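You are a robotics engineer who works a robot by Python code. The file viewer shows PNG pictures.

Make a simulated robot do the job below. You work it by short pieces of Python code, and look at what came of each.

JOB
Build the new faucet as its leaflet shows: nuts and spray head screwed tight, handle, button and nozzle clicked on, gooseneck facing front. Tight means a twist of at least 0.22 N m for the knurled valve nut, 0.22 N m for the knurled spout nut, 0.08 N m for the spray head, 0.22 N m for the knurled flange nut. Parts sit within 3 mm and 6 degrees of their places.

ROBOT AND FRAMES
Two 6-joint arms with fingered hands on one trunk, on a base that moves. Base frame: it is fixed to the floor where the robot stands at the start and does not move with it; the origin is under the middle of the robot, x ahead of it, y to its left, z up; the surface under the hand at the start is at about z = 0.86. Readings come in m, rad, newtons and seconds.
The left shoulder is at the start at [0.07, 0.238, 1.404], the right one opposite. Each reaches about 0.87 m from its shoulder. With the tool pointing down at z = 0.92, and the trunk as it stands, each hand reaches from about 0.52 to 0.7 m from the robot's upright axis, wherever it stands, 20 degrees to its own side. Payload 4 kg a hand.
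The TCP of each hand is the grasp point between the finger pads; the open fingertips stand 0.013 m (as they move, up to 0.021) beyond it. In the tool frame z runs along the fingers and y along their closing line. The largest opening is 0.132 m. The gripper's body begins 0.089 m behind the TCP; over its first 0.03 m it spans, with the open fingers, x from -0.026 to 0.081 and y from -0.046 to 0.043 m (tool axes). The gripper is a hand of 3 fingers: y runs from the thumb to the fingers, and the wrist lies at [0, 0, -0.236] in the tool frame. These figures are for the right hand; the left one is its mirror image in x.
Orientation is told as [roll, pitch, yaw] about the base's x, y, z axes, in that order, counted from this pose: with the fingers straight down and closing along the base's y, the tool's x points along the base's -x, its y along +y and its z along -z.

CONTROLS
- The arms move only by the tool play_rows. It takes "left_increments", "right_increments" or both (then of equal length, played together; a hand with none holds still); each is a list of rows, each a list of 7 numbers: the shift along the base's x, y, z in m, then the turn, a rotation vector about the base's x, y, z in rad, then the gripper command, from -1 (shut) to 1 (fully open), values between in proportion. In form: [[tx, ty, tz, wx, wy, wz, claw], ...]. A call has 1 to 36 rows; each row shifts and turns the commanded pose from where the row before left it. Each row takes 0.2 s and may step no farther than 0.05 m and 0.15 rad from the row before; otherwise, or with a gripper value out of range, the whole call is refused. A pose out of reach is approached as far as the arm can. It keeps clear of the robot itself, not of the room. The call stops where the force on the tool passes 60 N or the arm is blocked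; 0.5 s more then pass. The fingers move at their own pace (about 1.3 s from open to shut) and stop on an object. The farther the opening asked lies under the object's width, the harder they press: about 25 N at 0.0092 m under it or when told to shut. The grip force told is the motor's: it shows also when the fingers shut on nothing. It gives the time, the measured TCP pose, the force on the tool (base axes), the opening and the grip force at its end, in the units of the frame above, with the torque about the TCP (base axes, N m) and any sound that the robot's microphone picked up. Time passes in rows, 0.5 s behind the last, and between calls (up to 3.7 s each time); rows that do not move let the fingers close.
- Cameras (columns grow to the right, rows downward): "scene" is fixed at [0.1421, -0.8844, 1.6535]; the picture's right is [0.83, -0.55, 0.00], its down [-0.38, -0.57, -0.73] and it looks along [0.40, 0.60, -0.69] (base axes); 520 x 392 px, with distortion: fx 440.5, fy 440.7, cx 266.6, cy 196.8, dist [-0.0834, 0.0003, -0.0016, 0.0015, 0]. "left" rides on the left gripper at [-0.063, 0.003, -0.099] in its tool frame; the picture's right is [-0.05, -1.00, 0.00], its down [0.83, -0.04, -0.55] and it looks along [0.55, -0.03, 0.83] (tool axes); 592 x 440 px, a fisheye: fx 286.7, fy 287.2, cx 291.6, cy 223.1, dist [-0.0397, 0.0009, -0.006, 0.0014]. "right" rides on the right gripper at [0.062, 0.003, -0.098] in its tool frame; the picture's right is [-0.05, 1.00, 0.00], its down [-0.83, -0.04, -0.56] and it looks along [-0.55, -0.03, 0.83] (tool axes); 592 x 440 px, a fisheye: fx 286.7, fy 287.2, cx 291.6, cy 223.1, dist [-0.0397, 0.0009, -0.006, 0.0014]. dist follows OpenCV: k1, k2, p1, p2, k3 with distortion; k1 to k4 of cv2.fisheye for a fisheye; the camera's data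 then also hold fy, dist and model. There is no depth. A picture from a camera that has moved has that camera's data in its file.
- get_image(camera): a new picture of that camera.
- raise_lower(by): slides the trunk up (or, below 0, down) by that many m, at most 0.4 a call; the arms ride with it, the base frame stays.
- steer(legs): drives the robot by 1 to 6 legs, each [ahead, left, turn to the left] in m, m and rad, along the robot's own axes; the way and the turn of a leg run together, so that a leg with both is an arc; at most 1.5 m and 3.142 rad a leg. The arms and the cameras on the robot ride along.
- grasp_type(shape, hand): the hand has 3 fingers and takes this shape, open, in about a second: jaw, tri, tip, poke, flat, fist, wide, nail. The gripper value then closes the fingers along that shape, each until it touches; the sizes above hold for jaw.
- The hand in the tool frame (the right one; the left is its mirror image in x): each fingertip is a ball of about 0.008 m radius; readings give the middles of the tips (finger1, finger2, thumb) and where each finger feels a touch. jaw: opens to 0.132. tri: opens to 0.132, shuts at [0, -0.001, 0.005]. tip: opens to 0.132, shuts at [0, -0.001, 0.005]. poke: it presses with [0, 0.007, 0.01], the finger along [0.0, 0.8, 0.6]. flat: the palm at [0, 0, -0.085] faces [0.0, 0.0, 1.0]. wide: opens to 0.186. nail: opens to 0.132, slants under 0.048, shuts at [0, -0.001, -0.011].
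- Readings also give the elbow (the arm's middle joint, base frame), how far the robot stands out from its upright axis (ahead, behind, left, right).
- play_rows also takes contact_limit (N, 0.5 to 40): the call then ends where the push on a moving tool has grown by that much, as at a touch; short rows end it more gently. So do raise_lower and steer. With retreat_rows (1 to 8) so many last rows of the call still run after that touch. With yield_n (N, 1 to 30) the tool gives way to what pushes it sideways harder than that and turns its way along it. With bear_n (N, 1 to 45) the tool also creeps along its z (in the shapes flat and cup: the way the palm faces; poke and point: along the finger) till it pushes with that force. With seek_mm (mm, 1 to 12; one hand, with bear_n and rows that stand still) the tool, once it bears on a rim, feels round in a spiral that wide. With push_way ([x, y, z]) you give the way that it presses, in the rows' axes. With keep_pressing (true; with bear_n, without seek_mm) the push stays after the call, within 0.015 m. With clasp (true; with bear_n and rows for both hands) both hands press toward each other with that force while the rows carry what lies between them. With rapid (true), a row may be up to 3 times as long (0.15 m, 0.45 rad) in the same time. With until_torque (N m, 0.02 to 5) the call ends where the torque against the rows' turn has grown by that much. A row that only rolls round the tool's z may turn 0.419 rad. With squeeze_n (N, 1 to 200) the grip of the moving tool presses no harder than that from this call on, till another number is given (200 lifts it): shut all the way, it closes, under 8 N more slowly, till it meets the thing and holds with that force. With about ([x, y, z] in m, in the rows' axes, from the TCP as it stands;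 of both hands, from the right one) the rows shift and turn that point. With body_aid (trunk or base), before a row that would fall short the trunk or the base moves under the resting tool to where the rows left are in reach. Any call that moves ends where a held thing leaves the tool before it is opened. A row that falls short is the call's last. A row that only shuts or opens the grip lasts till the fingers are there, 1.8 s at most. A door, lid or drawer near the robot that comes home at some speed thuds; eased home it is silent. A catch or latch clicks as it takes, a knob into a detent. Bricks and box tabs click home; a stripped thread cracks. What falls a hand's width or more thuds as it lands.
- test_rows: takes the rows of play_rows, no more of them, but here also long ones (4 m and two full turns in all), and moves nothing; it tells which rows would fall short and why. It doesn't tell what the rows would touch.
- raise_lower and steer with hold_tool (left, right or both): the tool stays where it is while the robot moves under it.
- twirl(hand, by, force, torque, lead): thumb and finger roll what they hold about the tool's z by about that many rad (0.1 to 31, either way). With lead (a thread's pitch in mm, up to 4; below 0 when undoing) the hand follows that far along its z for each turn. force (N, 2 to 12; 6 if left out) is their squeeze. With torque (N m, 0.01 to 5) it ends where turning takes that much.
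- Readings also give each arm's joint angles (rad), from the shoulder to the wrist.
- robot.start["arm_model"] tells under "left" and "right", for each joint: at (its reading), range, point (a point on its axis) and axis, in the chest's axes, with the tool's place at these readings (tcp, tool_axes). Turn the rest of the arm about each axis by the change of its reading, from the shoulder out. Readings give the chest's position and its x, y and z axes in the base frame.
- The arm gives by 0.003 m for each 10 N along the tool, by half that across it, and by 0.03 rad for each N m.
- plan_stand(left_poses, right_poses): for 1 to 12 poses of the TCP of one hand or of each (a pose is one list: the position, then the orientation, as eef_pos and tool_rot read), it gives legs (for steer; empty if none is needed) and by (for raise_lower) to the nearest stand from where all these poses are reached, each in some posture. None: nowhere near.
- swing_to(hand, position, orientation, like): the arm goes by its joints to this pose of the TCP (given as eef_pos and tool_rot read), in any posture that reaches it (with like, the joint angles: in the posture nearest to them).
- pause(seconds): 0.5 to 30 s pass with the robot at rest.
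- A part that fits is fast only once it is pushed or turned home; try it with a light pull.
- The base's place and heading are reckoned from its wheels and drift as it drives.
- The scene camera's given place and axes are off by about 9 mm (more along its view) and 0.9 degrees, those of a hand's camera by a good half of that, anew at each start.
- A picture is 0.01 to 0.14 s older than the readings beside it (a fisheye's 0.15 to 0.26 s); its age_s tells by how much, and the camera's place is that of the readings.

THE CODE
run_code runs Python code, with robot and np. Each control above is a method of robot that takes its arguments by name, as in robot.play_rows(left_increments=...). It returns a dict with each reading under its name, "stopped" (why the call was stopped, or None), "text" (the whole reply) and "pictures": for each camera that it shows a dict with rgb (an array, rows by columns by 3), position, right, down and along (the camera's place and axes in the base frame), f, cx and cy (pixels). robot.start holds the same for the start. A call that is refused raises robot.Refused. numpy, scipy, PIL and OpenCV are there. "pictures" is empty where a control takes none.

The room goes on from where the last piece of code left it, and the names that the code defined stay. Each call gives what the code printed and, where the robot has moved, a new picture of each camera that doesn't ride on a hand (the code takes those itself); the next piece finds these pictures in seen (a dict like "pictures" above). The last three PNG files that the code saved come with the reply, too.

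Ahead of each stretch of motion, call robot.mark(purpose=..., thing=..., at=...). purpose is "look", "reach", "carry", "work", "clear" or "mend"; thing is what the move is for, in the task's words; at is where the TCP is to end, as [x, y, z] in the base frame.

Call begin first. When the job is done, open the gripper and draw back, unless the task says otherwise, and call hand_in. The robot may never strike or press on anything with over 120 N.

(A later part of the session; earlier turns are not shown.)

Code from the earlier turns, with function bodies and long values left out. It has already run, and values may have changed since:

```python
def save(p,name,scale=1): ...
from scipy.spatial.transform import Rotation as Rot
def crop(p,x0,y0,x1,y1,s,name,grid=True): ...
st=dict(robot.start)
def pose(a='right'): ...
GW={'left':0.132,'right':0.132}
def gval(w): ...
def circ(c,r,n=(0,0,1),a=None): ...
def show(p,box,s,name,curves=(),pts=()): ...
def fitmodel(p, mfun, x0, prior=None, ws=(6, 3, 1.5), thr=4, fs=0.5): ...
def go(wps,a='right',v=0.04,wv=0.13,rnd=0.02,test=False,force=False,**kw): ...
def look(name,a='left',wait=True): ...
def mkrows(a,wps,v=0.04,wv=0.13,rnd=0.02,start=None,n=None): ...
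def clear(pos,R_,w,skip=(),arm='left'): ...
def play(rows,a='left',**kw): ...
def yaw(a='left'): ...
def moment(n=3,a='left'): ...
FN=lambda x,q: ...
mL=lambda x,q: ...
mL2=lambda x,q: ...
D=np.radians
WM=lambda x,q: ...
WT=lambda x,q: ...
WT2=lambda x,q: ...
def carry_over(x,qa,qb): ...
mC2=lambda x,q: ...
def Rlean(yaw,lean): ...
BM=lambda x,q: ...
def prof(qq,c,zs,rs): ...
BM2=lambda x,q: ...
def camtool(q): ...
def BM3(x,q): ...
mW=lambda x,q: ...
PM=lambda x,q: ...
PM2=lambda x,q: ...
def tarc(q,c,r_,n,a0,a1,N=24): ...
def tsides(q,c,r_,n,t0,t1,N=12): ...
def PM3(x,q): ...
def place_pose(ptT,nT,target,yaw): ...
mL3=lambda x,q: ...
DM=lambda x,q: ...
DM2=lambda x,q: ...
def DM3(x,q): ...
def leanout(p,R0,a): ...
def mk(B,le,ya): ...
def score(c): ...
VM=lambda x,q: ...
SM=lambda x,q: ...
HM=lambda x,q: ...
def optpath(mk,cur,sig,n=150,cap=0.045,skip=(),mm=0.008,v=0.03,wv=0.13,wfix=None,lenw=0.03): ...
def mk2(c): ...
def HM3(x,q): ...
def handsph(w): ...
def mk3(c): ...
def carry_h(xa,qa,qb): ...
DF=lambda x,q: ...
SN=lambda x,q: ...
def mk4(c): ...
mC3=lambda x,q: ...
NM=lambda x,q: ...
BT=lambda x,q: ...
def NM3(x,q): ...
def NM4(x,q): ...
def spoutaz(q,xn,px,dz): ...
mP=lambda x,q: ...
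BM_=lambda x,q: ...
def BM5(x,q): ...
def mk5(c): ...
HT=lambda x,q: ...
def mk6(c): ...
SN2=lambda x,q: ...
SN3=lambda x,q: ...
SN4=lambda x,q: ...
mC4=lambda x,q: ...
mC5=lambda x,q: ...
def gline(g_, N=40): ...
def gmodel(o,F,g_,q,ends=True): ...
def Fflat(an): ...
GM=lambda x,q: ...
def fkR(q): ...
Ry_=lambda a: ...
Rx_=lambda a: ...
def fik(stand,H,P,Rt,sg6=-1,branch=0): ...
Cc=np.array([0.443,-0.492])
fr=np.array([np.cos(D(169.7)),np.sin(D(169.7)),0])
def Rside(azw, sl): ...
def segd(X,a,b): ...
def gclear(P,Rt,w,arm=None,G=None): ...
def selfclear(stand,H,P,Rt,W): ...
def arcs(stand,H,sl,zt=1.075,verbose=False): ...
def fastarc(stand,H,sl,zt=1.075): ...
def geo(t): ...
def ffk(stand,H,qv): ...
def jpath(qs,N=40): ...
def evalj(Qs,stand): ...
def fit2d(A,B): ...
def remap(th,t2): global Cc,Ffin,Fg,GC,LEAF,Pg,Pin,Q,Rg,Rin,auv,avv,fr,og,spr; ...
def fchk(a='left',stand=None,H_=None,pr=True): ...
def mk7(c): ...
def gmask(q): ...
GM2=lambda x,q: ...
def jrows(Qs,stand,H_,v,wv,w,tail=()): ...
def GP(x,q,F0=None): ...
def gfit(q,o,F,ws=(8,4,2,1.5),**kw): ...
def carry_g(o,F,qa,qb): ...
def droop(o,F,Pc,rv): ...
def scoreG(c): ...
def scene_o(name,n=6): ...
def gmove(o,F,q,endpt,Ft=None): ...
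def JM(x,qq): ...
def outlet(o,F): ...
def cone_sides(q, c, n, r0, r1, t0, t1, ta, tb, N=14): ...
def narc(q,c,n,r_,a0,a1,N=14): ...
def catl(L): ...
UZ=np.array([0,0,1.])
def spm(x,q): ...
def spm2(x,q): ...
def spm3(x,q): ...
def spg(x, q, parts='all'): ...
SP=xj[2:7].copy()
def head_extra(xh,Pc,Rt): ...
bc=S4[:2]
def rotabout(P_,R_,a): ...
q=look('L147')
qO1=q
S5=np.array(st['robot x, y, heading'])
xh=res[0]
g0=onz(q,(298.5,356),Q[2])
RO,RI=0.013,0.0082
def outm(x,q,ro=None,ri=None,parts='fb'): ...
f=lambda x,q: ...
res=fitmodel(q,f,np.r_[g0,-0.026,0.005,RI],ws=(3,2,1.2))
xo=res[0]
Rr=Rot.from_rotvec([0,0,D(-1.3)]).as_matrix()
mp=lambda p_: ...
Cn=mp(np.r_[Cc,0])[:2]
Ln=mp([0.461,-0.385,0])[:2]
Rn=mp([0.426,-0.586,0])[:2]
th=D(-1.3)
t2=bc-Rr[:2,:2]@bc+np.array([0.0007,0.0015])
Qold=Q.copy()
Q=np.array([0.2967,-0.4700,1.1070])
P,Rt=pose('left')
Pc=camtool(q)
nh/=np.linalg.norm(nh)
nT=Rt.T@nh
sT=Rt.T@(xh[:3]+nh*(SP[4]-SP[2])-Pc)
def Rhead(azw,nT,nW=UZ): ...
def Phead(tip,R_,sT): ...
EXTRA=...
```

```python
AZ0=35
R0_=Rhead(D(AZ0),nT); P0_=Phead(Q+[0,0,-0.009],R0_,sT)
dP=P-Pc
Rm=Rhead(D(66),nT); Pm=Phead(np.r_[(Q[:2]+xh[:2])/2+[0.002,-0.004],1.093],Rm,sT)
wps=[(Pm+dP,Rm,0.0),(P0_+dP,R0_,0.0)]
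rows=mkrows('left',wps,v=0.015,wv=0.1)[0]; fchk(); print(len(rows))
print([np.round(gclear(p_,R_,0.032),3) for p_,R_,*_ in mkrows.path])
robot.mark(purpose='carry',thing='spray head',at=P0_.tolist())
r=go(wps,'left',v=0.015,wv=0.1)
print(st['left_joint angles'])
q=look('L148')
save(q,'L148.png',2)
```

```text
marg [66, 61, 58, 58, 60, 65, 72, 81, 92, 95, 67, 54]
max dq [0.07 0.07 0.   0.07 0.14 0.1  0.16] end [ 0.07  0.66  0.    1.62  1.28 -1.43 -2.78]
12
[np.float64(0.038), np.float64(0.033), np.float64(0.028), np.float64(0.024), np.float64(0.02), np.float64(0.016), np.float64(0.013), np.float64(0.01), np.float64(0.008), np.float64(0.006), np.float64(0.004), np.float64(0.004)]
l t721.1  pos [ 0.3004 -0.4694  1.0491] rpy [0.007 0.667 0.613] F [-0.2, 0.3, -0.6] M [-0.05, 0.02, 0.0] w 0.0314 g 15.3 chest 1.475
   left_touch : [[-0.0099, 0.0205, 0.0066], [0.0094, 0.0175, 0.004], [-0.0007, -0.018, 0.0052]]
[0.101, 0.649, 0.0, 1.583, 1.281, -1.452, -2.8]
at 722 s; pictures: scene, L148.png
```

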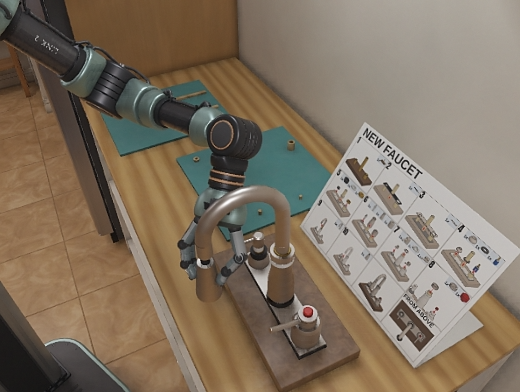

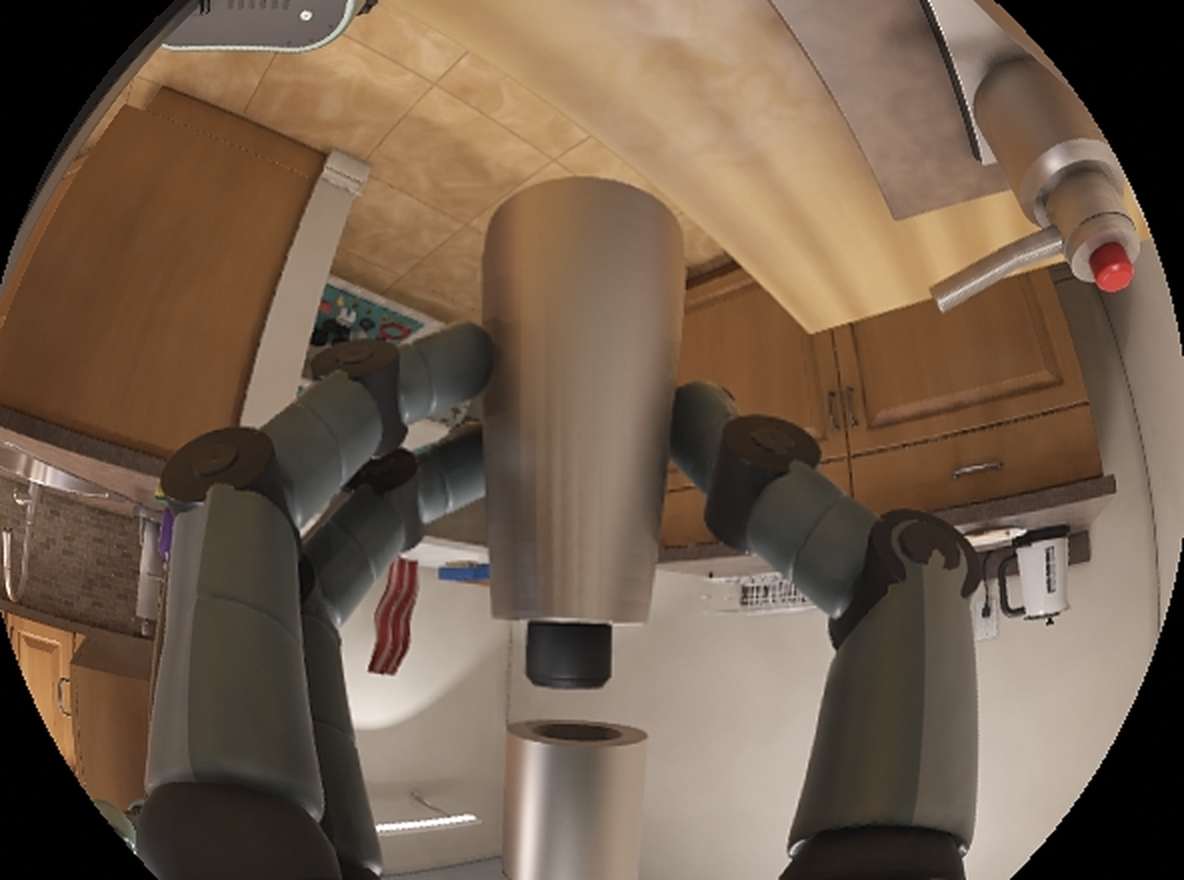

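```python
qO2=q
x_=carry_over(xh,qO1,q)
res=fitmodel(q,spg,x_,ws=(4,2,1.5)); print(x_.round(4));print('head',res[0].round(4),res[2],res[3].round(4)); xh2=res[0]
f=lambda x,q: outm(x,q,RO,x[5])
res=fitmodel(q,f,xo,ws=(8,4,2,1.2)); print('outlet single',res[0].round(4),res[2],res[3].round(4)); xo2=res[0]
f2=lambda x,q: outm(x,q,x[6],x[5])
res=fitmodel([qO1,qO2],f2,np.r_[xo2,RO],ws=(4,2,1.2)); print('outlet joint',res[0].round(4),res[2],res[3].round(4)); xoj=res[0]
nh=np.r_[xh2[3:5],1.]; nh/=np.linalg.norm(nh)
tip=xh2[:3]+nh*(SP[4]-SP[2]); print('tip',tip.round(4),'d single',(xo2[:3]-tip).round(4),'d joint',(xoj[:3]-tip).round(4))
show(q,(235,295,345,440),7,'o1.png',curves=[f(xo2,q)[0],spg(xh2,q)[0]])
```

```text
[ 0.2953 -0.4703  1.0881  0.0038 -0.0001]
head [ 0.2959 -0.47    1.0879  0.0141  0.007 ] (63, 65, 0.25) [0.0003 0.0002 0.0001 0.0038 0.0029]
outlet single [ 0.297  -0.4718  1.1086 -0.0181  0.0074  0.0131] (45, 45, 0.15) [0.0004 0.0003 0.0001 0.0055 0.0048 0.0002]
outlet joint [ 0.2971 -0.4718  1.1086 -0.0149  0.0075  0.0131  0.0131] (81, 81, 0.25) [0.0001 0.0001 0.     0.0047 0.0045 0.0001 0.0001]
tip [ 0.2961 -0.4699  1.0994] d single [ 0.0009 -0.002   0.0092] d joint [ 0.001  -0.0019  0.0092]
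at 722 s; pictures: o1.png
```

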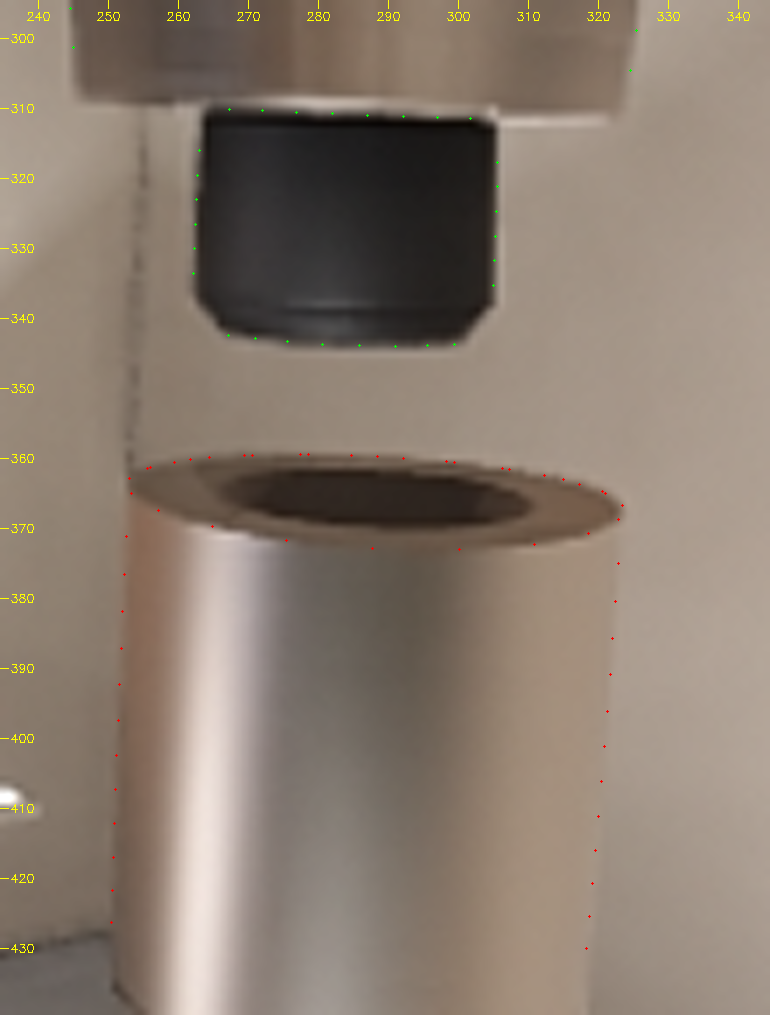

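```python
P,Rt=pose('left')
d=xoj[:3]-tip
rows=[[d[0]/2,d[1]/2,0.003,0,0,0,-1],[d[0]/2,d[1]/2,0.003,0,0,0,-1]]+[[0,0,0.0015,0,0,0,-1]]*5
rows=[[float(v) for v in r_] for r_ in rows]
robot.mark(purpose='carry',thing='spray head',at=(P+[d[0],d[1],0.0135]).tolist())
r=play(rows,'left',contact_limit=3)
print(r['stopped'])
q=look('L149'); print(st['left_mean force'],st['left_moment'],camtool(q)-camtool(qO2))
crop(q,235,295,345,440,7,'o1.png')
```

```text
l t723.4  pos [ 0.3009 -0.4698  1.0625] rpy [0.009 0.663 0.615] F [-0.1, -0.7, -0.4] M [-0.01, -0.02, 0.0] w 0.0314 g 14.8 chest 1.477
   left_touch : [[-0.011, 0.0206, 0.0072], [0.0099, 0.0181, 0.0041], [-0.0011, -0.018, 0.0057]]
None
[0.08, -0.08, -1.27] [-0.02, 0.02, -0.04] [ 0.0027 -0.0017  0.0114]
at 724 s; pictures: scene, o1.png
```

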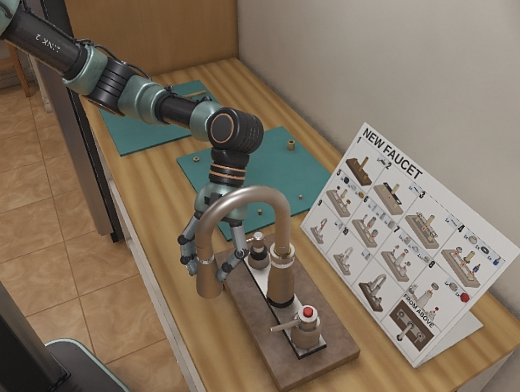

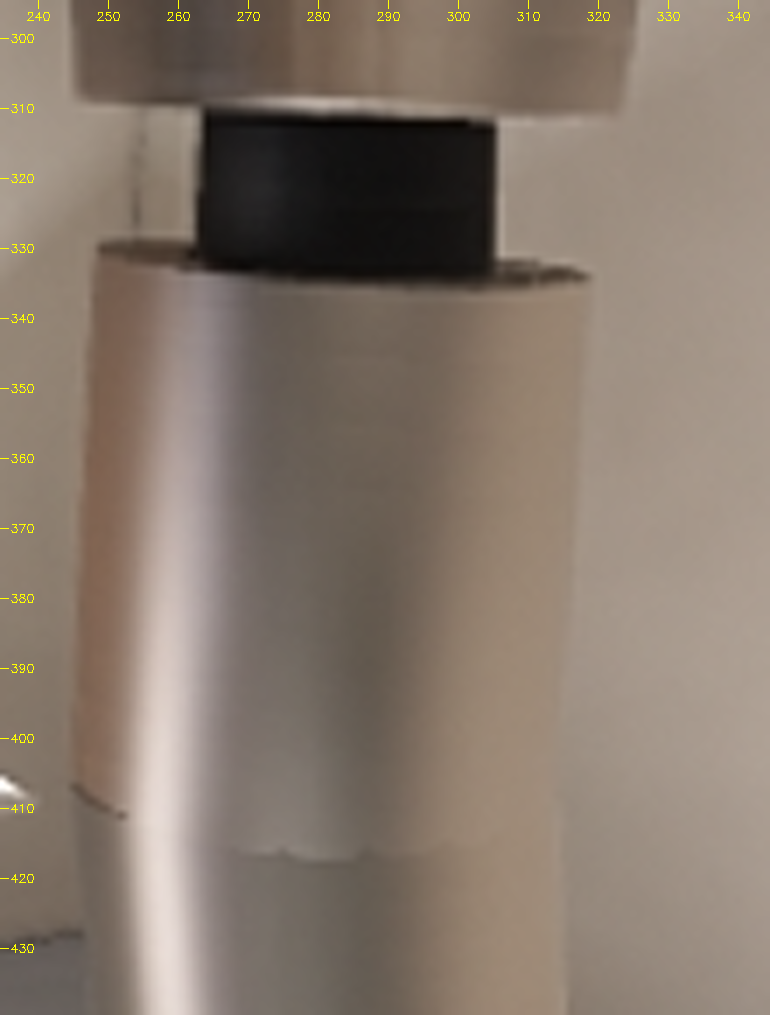

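```python
def spg2(x,q):
    n=np.r_[x[3],x[4],1.]; n/=np.linalg.norm(n)
    rb,rt,ht,rs,hs=SP; c=np.array(x[:3])-n*ht
    return catl([cone_sides(q,c,n,rb,rt,0,ht,0.008,0.026,6),cone_sides(q,c,n,rb,rt,0,ht,0.066,ht-0.003,8),narc(q,c,n,rb,-1.1,1.1),narc(q,c+n*ht,n,rt,-0.4,0.4,8)])
RO=0.0131
def outn(x,q):
    n=np.r_[x[3],x[4],1.]; n/=np.linalg.norm(n); c=np.array(x[:3])
    return catl([cone_sides(q,c,n,RO,RO,0,1,0.003,0.027,12),narc(q,c,n,RO,-0.5,0.5,10)])
def meas(q,xh_,xo_,name='o1.png',ws=(6,3,1.5)):
    a=fitmodel(q,spg2,xh_,ws=ws); b=fitmodel(q,outn,xo_[:5],ws=ws)
    d=b[0][:3]-a[0][:3]
    print('head',a[0].round(4),a[2],'\noutlet',b[0].round(4),b[2],'\n gap vec mm',(d*1000).round(1))
    show(q,(225,285,345,420),6,name,curves=[outn(b[0],q)[0],spg2(a[0],q)[0]])
    return a[0],b[0]
xh3,xo3=meas(q,carry_over(xh2,qO2,q),xoj[:5],'o0.png')
qO3=q
r=play([[0,0,0.001,0,0,0,-1]]*5,'left',contact_limit=3)
print(r['stopped'])
q=look('L150'); print(st['left_mean force'],st['left_moment'],camtool(q)-camtool(qO3))
xh4,xo4=meas(q,carry_over(xh3,qO3,q),xo3+[0,0,0.002,0,0],'o1.png',ws=(9,4,1.5))
```

```text
head [ 0.2982 -0.4717  1.0992  0.0073  0.0052] (44, 46, 0.26) 
outlet [ 0.2976 -0.4721  1.1074  0.0061  0.0213] (30, 30, 0.16) 
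 gap vec mm [-0.7 -0.3  8.2]
l t726.2 STOP stopped in row 5 (left hand): the force on the tool changed by as much as was asked; the commanded pose now li pos [ 0.3007 -0.4717  1.0674] rpy [0.004 0.666 0.615] F [3.1, -0.1, -0.9] M [-0.05, -0.05, -0.01] w 0.0304 g 15.0 chest 1.476
   left_touch : [[-0.0101, 0.0196, 0.0067], [0.0085, 0.0166, 0.0051], [-0.0011, -0.0178, 0.0046]]
stopped in row 5 (left hand): the force on the tool changed by as much as was asked; the commanded pose now lies on the row's line, as far along as the tool got
[2.84, -0.88, -1.48] [-0.05, -0.05, -0.02] [0.001  0.0001 0.0049]
head [ 0.2985 -0.4714  1.1034 -0.0143  0.0036] (44, 46, 0.26) 
outlet [ 0.2978 -0.4719  1.1076  0.0065  0.0162] (33, 33, 0.21) 
 gap vec mm [-0.7 -0.5  4.2]
at 727 s; pictures: scene, o0.png, o1.png
```

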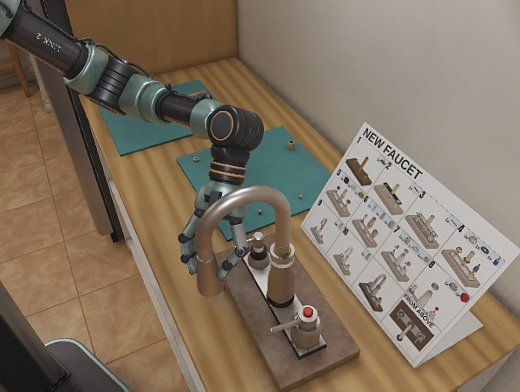

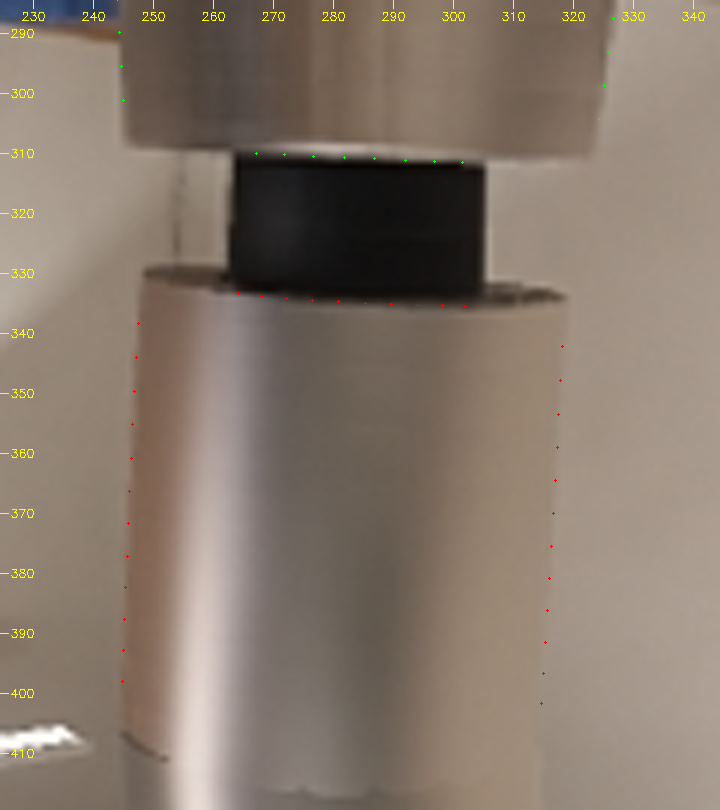

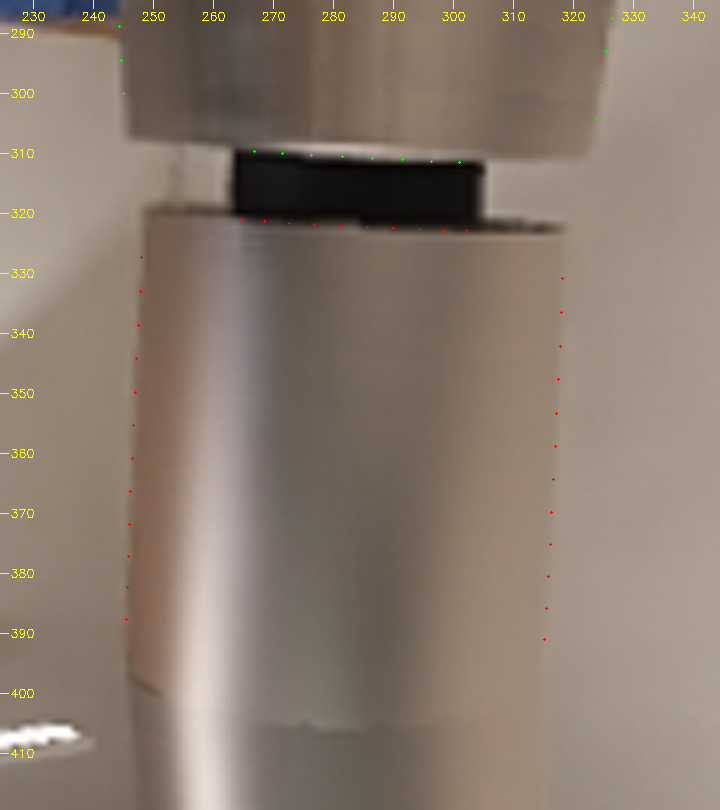

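```python
def unit(v): v=np.array(v,float); return v/np.linalg.norm(v)
def nx(x): return unit(np.r_[x[3:5],1.])
def screw_rows(Pc,Rt,A,n,ang,w,pitch=0.0015,step=0.14,align=None,na=3,dz=0.0,w0=None,nw=0):
    """rows that turn the tool about axis (A,n) by ang; align=(rotvec,shift) is blended in over na rows"""
    N=int(np.ceil(abs(ang)/step)); rows=[]; Pp,Rp_=Pc.copy(),np.eye(3)
    for i in range(1,N+1):
        t=i/N; a=min(1,i/na) if align is not None else 0
        Ra=Rot.from_rotvec(align[0]*a).as_matrix() if align is not None else np.eye(3)
        P1=Pc+(align[1]*a if align is not None else 0)
        Rs=Rot.from_rotvec(n*ang*t).as_matrix()
        P2=A+Rs@(P1-A)+n*(pitch*ang*t/(2*np.pi)+dz*t); R2=Rs@Ra
        rv=Rot.from_matrix(R2@Rp_.T).as_rotvec()
        rows.append([float(v) for v in np.r_[P2-Pp,rv,gval(w) if w>0 else -1]])
        Pp,Rp_=P2,R2
    return rows
def align_to(xu,xr,Pc):
    """hand move that brings the unloaded head pose xu onto the real one xr"""
    rv=np.cross(nx(xu),nx(xr)); Ra=Rot.from_rotvec(rv).as_matrix()
    sh=(xr[:3]+Ra@(Pc-xu[:3]))-Pc
    return rv,sh
qO4=q; P,Rt=pose('left'); Pc=camtool(q)
xu=carry_over(xh3,qO3,q); print(xu.round(4),xh4.round(4))
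rv,sh=align_to(xu,xh4,Pc); sh[2]=0; print(rv.round(4),sh.round(4))
nA=unit([-0.016,0.005,1]); A=xh4[:3].copy()
rows=screw_rows(Pc,Rt,A,nA,D(56),0,align=(rv,sh),dz=0.0005,step=0.12)
robot.mark(purpose='work',thing='spray head',at=Pc.tolist())
r=play(rows,'left',until_torque=0.15)
print(r['stopped'],r.get('heard'))
q=look('L151'); print(st['left_mean force'],st['left_moment'],camtool(q)-Pc)
xh5,xo5=meas(q,xh4,xo4,'o1.png',ws=(6,3,1.5))
```

```text
[ 0.299  -0.4712  1.1037  0.0063  0.0046] [ 0.2985 -0.4714  1.1034 -0.0143  0.0036]
[ 0.001  -0.0206  0.0001] [ 0.0002 -0.0002  0.    ]
l t729.2  pos [ 0.2986 -0.4686  1.0696] rpy [-0.009  0.663  1.583] F [0.4, -0.4, -1.4] M [0.03, -0.01, -0.01] w 0.0305 g 15.0 chest 1.475
   left_touch : [[-0.0095, 0.0188, 0.0067], [0.0097, 0.0171, 0.004], [-0.0012, -0.0177, 0.0053]]
None None
[0.82, -0.13, -1.43] [0.03, -0.04, -0.02] [-0.0031  0.0016  0.0017]
head [ 0.2971 -0.4714  1.1044 -0.015   0.0063] (43, 45, 0.33) 
outlet [ 0.2976 -0.4668  1.1082 -0.0114  0.0334] (32, 32, 0.21) 
 gap vec mm [0.4 4.5 3.9]
at 730 s; pictures: scene, o1.png
```

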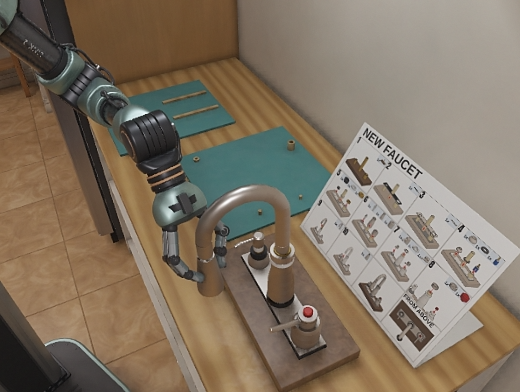

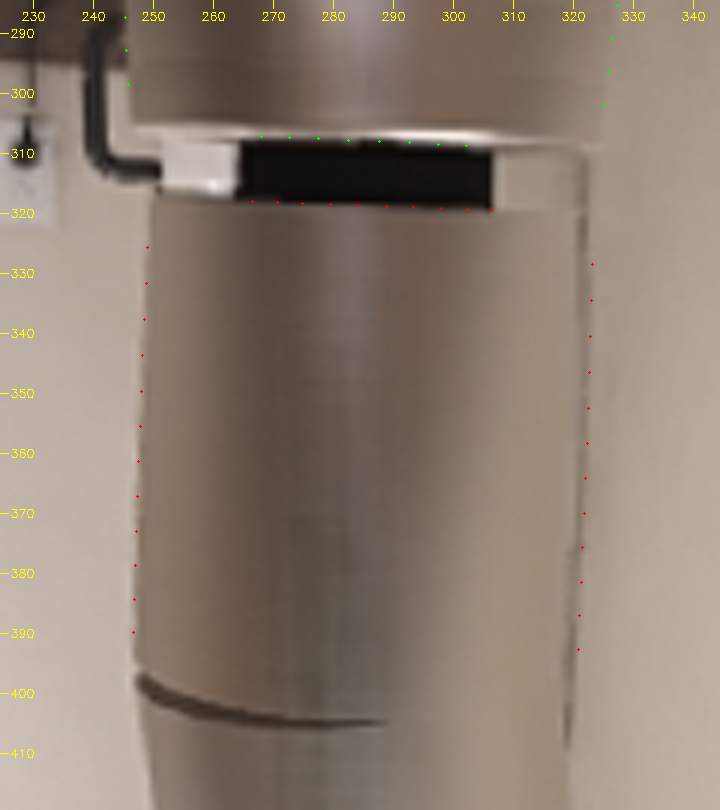

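```python
def azw_now():
    R_=pose('left')[1]; return np.degrees(np.arctan2(-R_[1,2],-R_[0,2]))%360
def gap_px(q,cols=(272,298),r0=285,r1=345):
    g=q['rgb'].astype(float).mean(2)
    out=[]
    for c in range(*cols):
        v=g[r0:r1,c]; i=np.argmin(v); lo=v[i]
        top=v[max(0,i-14):i].max() ; 
        j=i
        while j>0 and v[j]<lo+25: j-=1
        k=i
        while k<len(v)-1 and v[k]<lo+25: k+=1
        ht_=np.median(v[max(0,j-3):j]); hb=np.median(v[k+1:k+4])
        a=np.clip((ht_-v[max(0,j-1):i])/(ht_-lo),0,1).sum()+np.clip((hb-v[i:k+2])/(hb-lo),0,1).sum()
        out.append(a)
    return round(float(np.median(out)),2)
print('gap px',gap_px(qO3),gap_px(qO4),gap_px(q),'azw',azw_now())
qO5=q; Pc=camtool(q); P,Rt=pose('left')
A=xh5[:3].copy()
rows=screw_rows(Pc,Rt,A,nA,D(203-azw_now()),0,step=0.14)
r=play(rows,'left',until_torque=0.15)
print(r['stopped'],r.get('heard'),st['left_joint angles'])
q=look('L152'); print(st['left_mean force'],st['left_moment'],camtool(q)-Pc,'gap px',gap_px(q),'azw',azw_now())
xh6,xo6=meas(q,xh5,np.r_[xh5[:3]+[0,0,0.0035],-0.015,0.005],'o1.png',ws=(6,3,1.5))
```

```text
gap px 22.15 10.88 10.14 azw 91.42240569865687
l t731.8  pos [ 0.2953 -0.469   1.068 ] rpy [-0.001  0.669  2.627] F [1.6, -1.0, -1.6] M [0.04, 0.01, -0.02] w 0.0305 g 14.9 chest 1.474
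   left_touch : [[-0.0096, 0.0185, 0.0076], [0.0094, 0.017, 0.0038], [-0.0004, -0.0181, 0.0046]]
   left hand out of reach, approached as far as the arm can : row 8 (row 8: the arm would meet the robot's body; short by 0.0 m and 0.07 rad)
None None [-0.052, -0.173, 0.0, 2.03, -0.602, -1.436, -0.927]
[1.4, -0.24, -0.64] [0.01, 0.05, 0.0] [-0.0038 -0.0009  0.0001] gap px 9.33 azw 150.4365078634659
head [ 0.2948 -0.471   1.1047 -0.0287  0.0092] (38, 41, 0.34) 
outlet [ 0.2947 -0.4711  1.1077 -0.017  -0.0017] (29, 29, 0.15) 
 gap vec mm [-0. -0.  3.]
at 732 s; pictures: scene, o1.png
```

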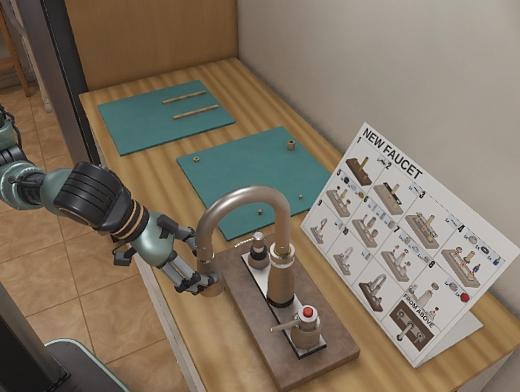

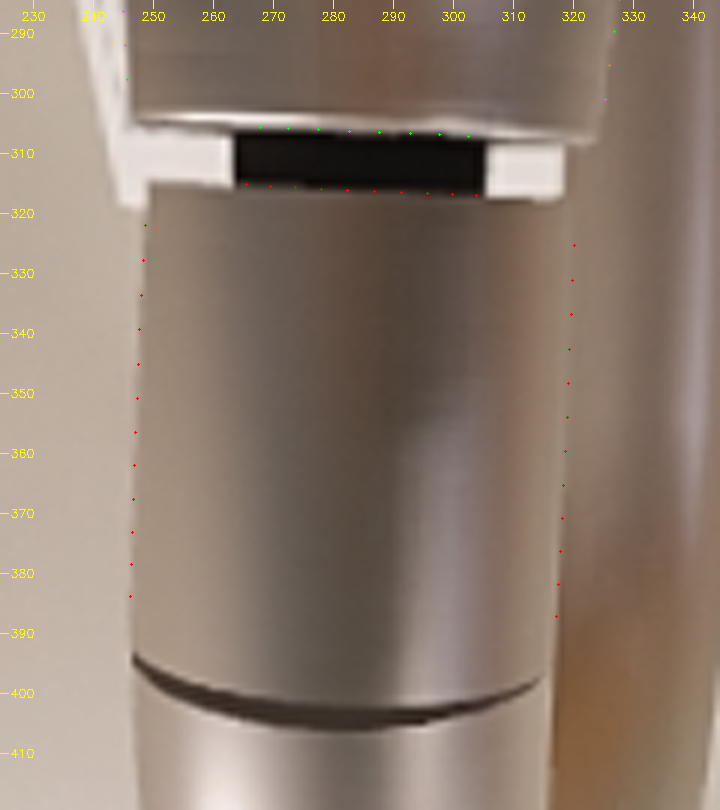

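```python
qO6=q; Pc=camtool(q)
robot.mark(purpose='work',thing='spray head',at=(Pc-[0,0,0.002]).tolist())
r=play([[0,0,-0.001,0,0,0,-1]]*3,'left',contact_limit=3.5)
print(r['stopped'],r.get('heard'),st['left_joint angles'])
q=look('L153'); print(st['left_mean force'],st['left_moment'],camtool(q)-Pc,'gap px',gap_px(q),'azw',azw_now())
crop(q,225,285,345,420,6,'o1.png')
def arc2(stand,Hh,sl,q2min=-0.16):
    ok=[]
    for az in range(25,230,5):
        R_=Rside(D(az),sl); Pp=np.r_[Q[:2],1.068]
        m,qq,sh_,el,W=fik(stand,Hh,Pp,R_)
        ok.append(az if (m>0.012 and qq[1]>q2min) else None)
    best=(0,0,0);s=None
    for a in ok+[None]:
        if a is not None:
            s=a if s is None else s
            if a-s>best[0]: best=(a-s,s,a)
        else: s=None
    return best
for Hh in (1.40,1.44,1.475,1.488):
    print(Hh,[ (dh,arc2(S5+[0,0,D(dh)],Hh,D(52))) for dh in (0,-3,-6,-9,-12)])
for sl in (40,46,58): print(sl,arc2(S5,1.475,D(sl)))
```

```text
l t733.6 STOP stopped in row 3 (left hand): the force on the tool changed by as much as was asked; the commanded pose now li pos [ 0.2953 -0.4693  1.0679] rpy [-0.001  0.669  2.624] F [0.5, 0.5, 0.4] M [-0.01, 0.04, 0.02] w 0.0305 g 14.8 chest 1.475
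   left_touch : [[-0.0099, 0.0192, 0.0067], [0.0101, 0.0166, 0.0035], [-0.0019, -0.0173, 0.0047]]
stopped in row 3 (left hand): the force on the tool changed by as much as was asked; the commanded pose now lies on the row's line, as far along as the tool got None [-0.049, -0.169, 0.0, 2.026, -0.6, -1.436, -0.927]
[0.57, 0.55, -0.15] [0.0, 0.03, 0.01] [ 0.     -0.0003 -0.0001] gap px 9.25 azw 150.4365078634659
1.4 [(0, (115, 25, 140)), (-3, (60, 90, 150)), (-6, (75, 105, 180)), (-9, (50, 120, 170)), (-12, (35, 125, 160))]
1.44 [(0, (115, 25, 140)), (-3, (130, 25, 155)), (-6, (95, 95, 190)), (-9, (75, 110, 185)), (-12, (55, 120, 175))]
1.475 [(0, (120, 25, 145)), (-3, (130, 25, 155)), (-6, (170, 25, 195)), (-9, (95, 95, 190)), (-12, (75, 110, 185))]
1.488 [(0, (120, 25, 145)), (-3, (135, 25, 160)), (-6, (175, 25, 200)), (-9, (105, 90, 195)), (-12, (85, 105, 190))]
40 (100, 35, 135)
46 (110, 30, 140)
58 (130, 25, 155)
at 734 s; pictures: scene, o1.png
```

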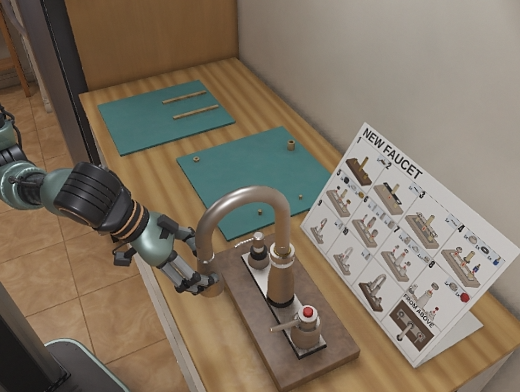

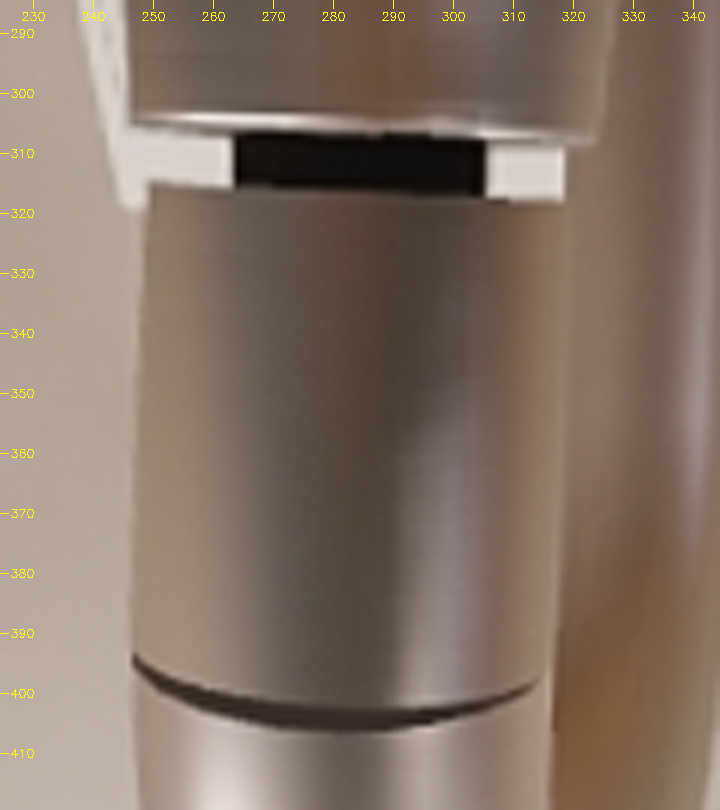

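```python
P35=camtool(qO4)+np.array([0.0006,-0.0002,0]); P150=camtool(q)
a_=D(azw_now()-35.2); Rr=Rot.from_rotvec([0,0,-a_]).as_matrix()[:2,:2]
Ac=np.linalg.solve(np.eye(2)-Rr,P35[:2]-Rr@P150[:2]); print('centre',Ac.round(4),P35.round(4),P150.round(4))
AX=np.r_[Ac,1.068]; nA=unit([-0.016,0.005,1])
AZA,AZB=31,147
def back_rows(Pc,w=0.054):
    P,Rt=pose('left')
    rows=screw_rows(Pc,Rt,AX,nA,D(AZA-azw_now()),w,step=0.145)
    rows[-1][6]=gval(0.048)
    return [[0,0,0,0,0,0,gval(w)]]+rows
EXTRA=np.zeros((0,4))
rows=back_rows(P150)
print(robot.test_rows(left_increments=rows)['text'][:100])
robot.mark(purpose='reach',thing='spray head',at=P35.tolist())
r=play(rows,'left'); GW['left']=0.048
print(r['stopped'],r.get('heard'),st['left_joint angles'])
q=look('L154'); print(st['left_mean force'],camtool(q),'gap px',gap_px(q),'azw',azw_now())
xh7,xo7=meas(q,xh4+[0,0,0.0005,0,0],xo4,'o1.png',ws=(9,4,1.5))
P,Rt=pose('left'); Pc=camtool(q)
def axis_in_tool(x,Pc,Rt):
    n=Rt.T@nx(x); p=Rt.T@(x[:3]-Pc); t=-p[0]/n[0]
    return (p+n*t).round(4), round(t,4), round(np.degrees(np.arcsin(-n[2])),1), round(np.degrees(n[1]),1)
print(axis_in_tool(xh7,Pc,Rt)); save(q,'L154.png',2)
```

```text
centre [ 0.2977 -0.4731] [ 0.3016 -0.4711  1.0666] [ 0.2941 -0.4704  1.0683]
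every row is in reach
left fingertips at the last pose, as now bent (base frame): [[0.298, -0.447, 1
l t738.6  pos [ 0.3044 -0.4719  1.0673] rpy [-0.006  0.643  0.541] F [0.2, 0.3, -0.5] M [0.0, 0.01, 0.01] w 0.0456 g 0.0 chest 1.476
None None [0.152, 0.658, 0.0, 1.587, 1.274, -1.531, -2.824]
[-0.35, 0.4, -0.31] [ 0.3027 -0.4714  1.0666] gap px 8.77 azw 31.836891193707014
head [ 0.2973 -0.4728  1.1035 -0.01    0.0146] (44, 46, 0.26) 
outlet [ 0.2955 -0.4738  1.1078  0.0768  0.0565] (24, 24, 0.14) 
 gap vec mm [-1.7 -1.   4.4]
(array([0.    , 0.0009, 0.0088]), np.float64(-0.044), np.float64(53.0), np.float64(0.7))
at 739 s; pictures: scene, o1.png, L154.png
```

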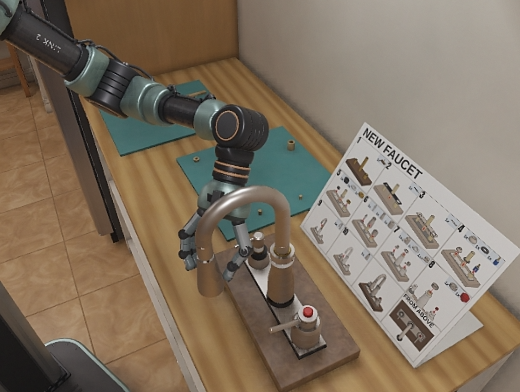

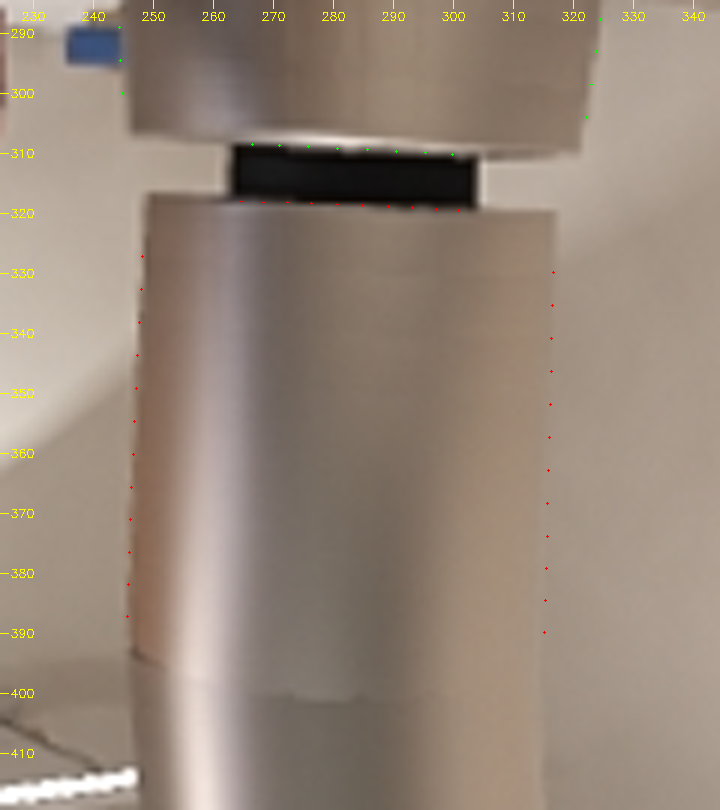

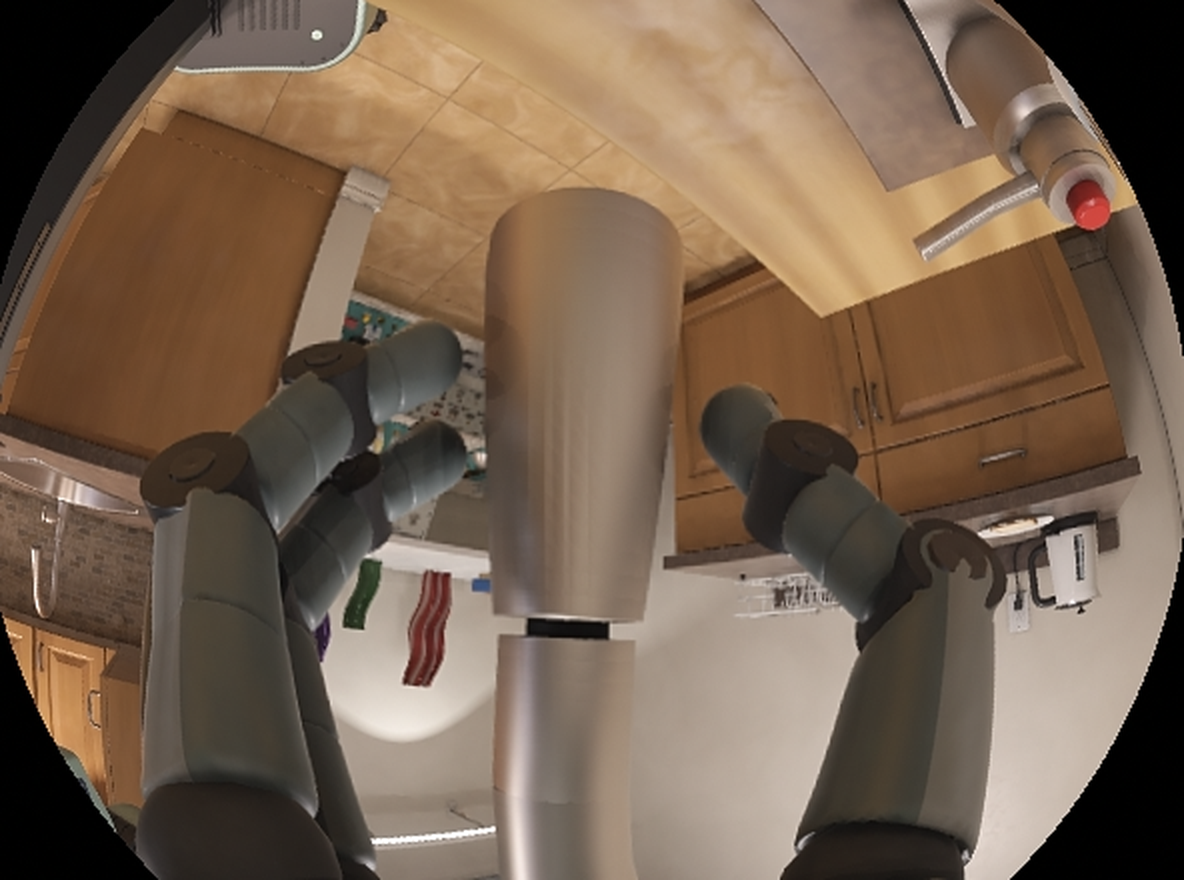

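```python
AX=np.array([0.2979,-0.4731,1.066]); nA=unit([-0.016,0.007,1])
def fwd(shift=(0,0,0),sq=12,tq=0.07,step=0.145):
    Pc0=camtool(q)+np.array(shift)
    robot.mark(purpose='work',thing='spray head',at=Pc0.tolist())
    rows=[[0,0,0,0,0,0,-1]]
    if np.linalg.norm(shift)>0: rows=[[*map(float,shift),0,0,0,gval(0.042)]]+rows
    r=play(rows,'left',squeeze_n=sq); GW['left']=0.0
    rows=screw_rows(Pc0,None,AX,nA,D(AZB-azw_now()),0,step=step,pitch=0.00175)
    r=play(rows,'left',until_torque=tq)
    print(r['stopped'],r.get('heard'),st['left_joint angles'])
    return r
r=fwd((-0.0022,-0.0014,0))
q=look('L155'); print(st['left_mean force'],st['left_moment'],camtool(q),'gap px',gap_px(q),'azw',azw_now())
xh8=fitmodel(q,spg2,xh6,ws=(8,4,1.5))[0]; P,Rt=pose('left'); print(xh8.round(4),axis_in_tool(xh8,camtool(q),Rt))
crop(q,225,285,345,420,6,'o1.png')
```

```text
l t741.3  pos [ 0.302  -0.472   1.0676] rpy [-0.006  0.645  0.543] F [-2.3, 0.0, -0.3] M [-0.01, 0.04, -0.02] w 0.0326 g 10.9 chest 1.475
   left_touch : [[-0.011, 0.0201, 0.0061], [0.0094, 0.0193, 0.0032], [0.0, -0.0174, 0.0055]]
l t745.1 STOP stopped in row 13 (left hand): the torque grew by the amount asked; the commanded pose is now the measured one pos [ 0.2981 -0.4674  1.0681] rpy [-0.003  0.663  2.159] F [-4.4, -0.2, 0.7] M [0.04, 0.06, -0.02] w 0.0319 g 12.3 chest 1.475
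   left_touch : [[-0.0099, 0.0202, 0.0067], [0.0093, 0.0199, 0.0039], [-0.0002, -0.0177, 0.0052]]
stopped in row 13 (left hand): the torque grew by the amount asked; the commanded pose is now the measured one None [-0.157, 0.145, 0.0, 2.14, -0.094, -1.356, -1.196]
[-2.01, 0.75, 1.23] [0.01, 0.05, -0.01] [ 0.2962 -0.4694  1.068 ] gap px 7.85 azw 123.88705709799378
[ 0.2955 -0.4722  1.1044 -0.0205  0.0077] (array([0.    , 0.0016, 0.0042]), np.float64(-0.0397), np.float64(52.9), np.float64(0.6))
at 746 s; pictures: scene, o1.png
```

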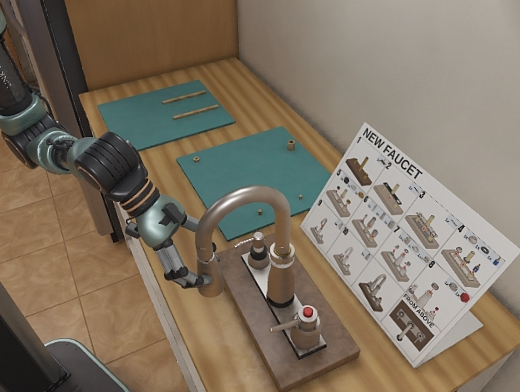

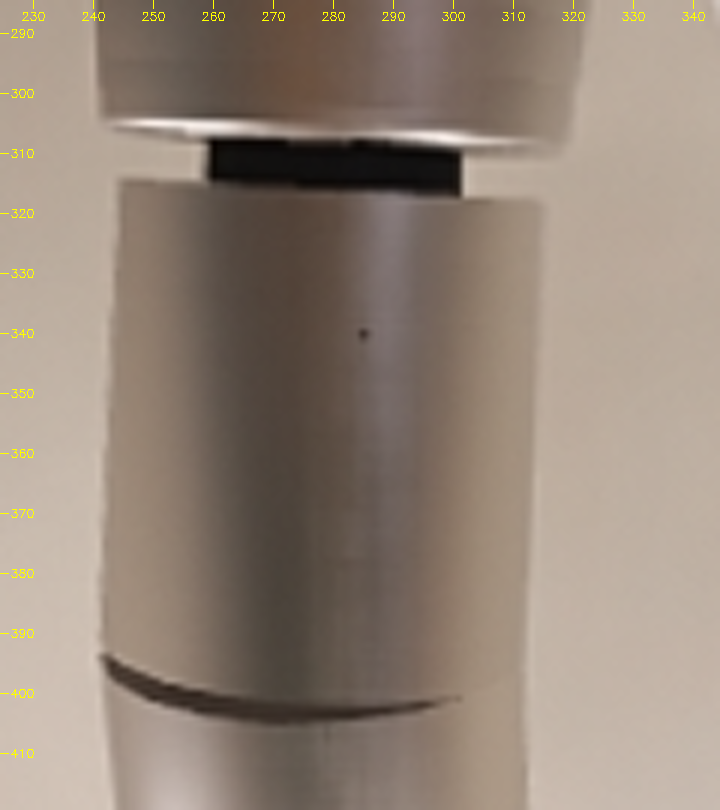

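```python
AX=np.array([0.2969,-0.4731,1.066])
Pc=camtool(q)
rows=screw_rows(Pc,None,AX,nA,D(AZB-azw_now()),0,step=0.14,pitch=0.00175,align=(np.zeros(3),np.array([-0.001,0,0])),na=1)
r=play(rows,'left',until_torque=0.11); print(r['stopped'])
q=look('L156'); print(st['left_mean force'],st['left_moment'],camtool(q),'gap px',gap_px(q),'azw',azw_now())
def back(w=0.052):
    Pc=camtool(q)
    # end pose: TCP at its known good place for the arc's start
    rows=screw_rows(Pc,None,AX,nA,D(AZA-azw_now()),w,step=0.145,pitch=0.00175)
    end=Pc+np.sum(np.array(rows)[:,:3],0); e=PSTART-end; N=len(rows)
    for r_ in rows:
        for k in range(3): r_[k]+=float(e[k]/N)
    rows[-1][6]=gval(0.047)
    robot.mark(purpose='reach',thing='spray head',at=PSTART.tolist())
    r=play([[0,0,0,0,0,0,gval(w)]]+rows,'left'); GW['left']=0.047
    print(r['stopped'],r.get('heard'),'corr',e.round(4))
PSTART=np.array([0.2997,-0.4726,1.0668])
back()
q=look('L157'); print(st['left_mean force'],camtool(q),'gap px',gap_px(q),'azw',azw_now())
xh9=fitmodel(q,spg2,xh7,ws=(8,4,1.5))[0]; P,Rt=pose('left'); print(xh9.round(4),axis_in_tool(xh9,camtool(q),Rt))
crop(q,225,285,345,420,6,'o1.png')
```

```text
l t747.0  pos [ 0.2963 -0.4702  1.0682] rpy [0.004 0.671 2.565] F [0.0, -0.2, 2.2] M [0.0, 0.02, 0.0] w 0.0318 g 11.4 chest 1.476
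   left_touch : [[-0.0104, 0.0198, 0.0068], [0.0094, 0.0186, 0.0044], [-0.0003, -0.0175, 0.0044]]
None
[-0.25, 0.75, 2.16] [0.01, 0.02, 0.0] [ 0.2952 -0.4709  1.0684] gap px 7.37 azw 146.35349189770665
l t752.5  pos [ 0.3017 -0.4704  1.0653] rpy [-0.004  0.644  0.553] F [1.1, 0.2, -1.1] M [0.03, 0.0, 0.01] w 0.0469 g 0.1 chest 1.474
None None corr [ 0.0002 -0.0001 -0.0011]
[0.15, -0.22, -0.03] [ 0.3024 -0.472   1.0654] gap px 7.44 azw 32.06628045566847
[ 0.2983 -0.473   1.1051 -0.0178  0.0091] (array([0.    , 0.0006, 0.0061]), np.float64(-0.0446), np.float64(52.5), np.float64(0.8))
at 753 s; pictures: scene, o1.png
```

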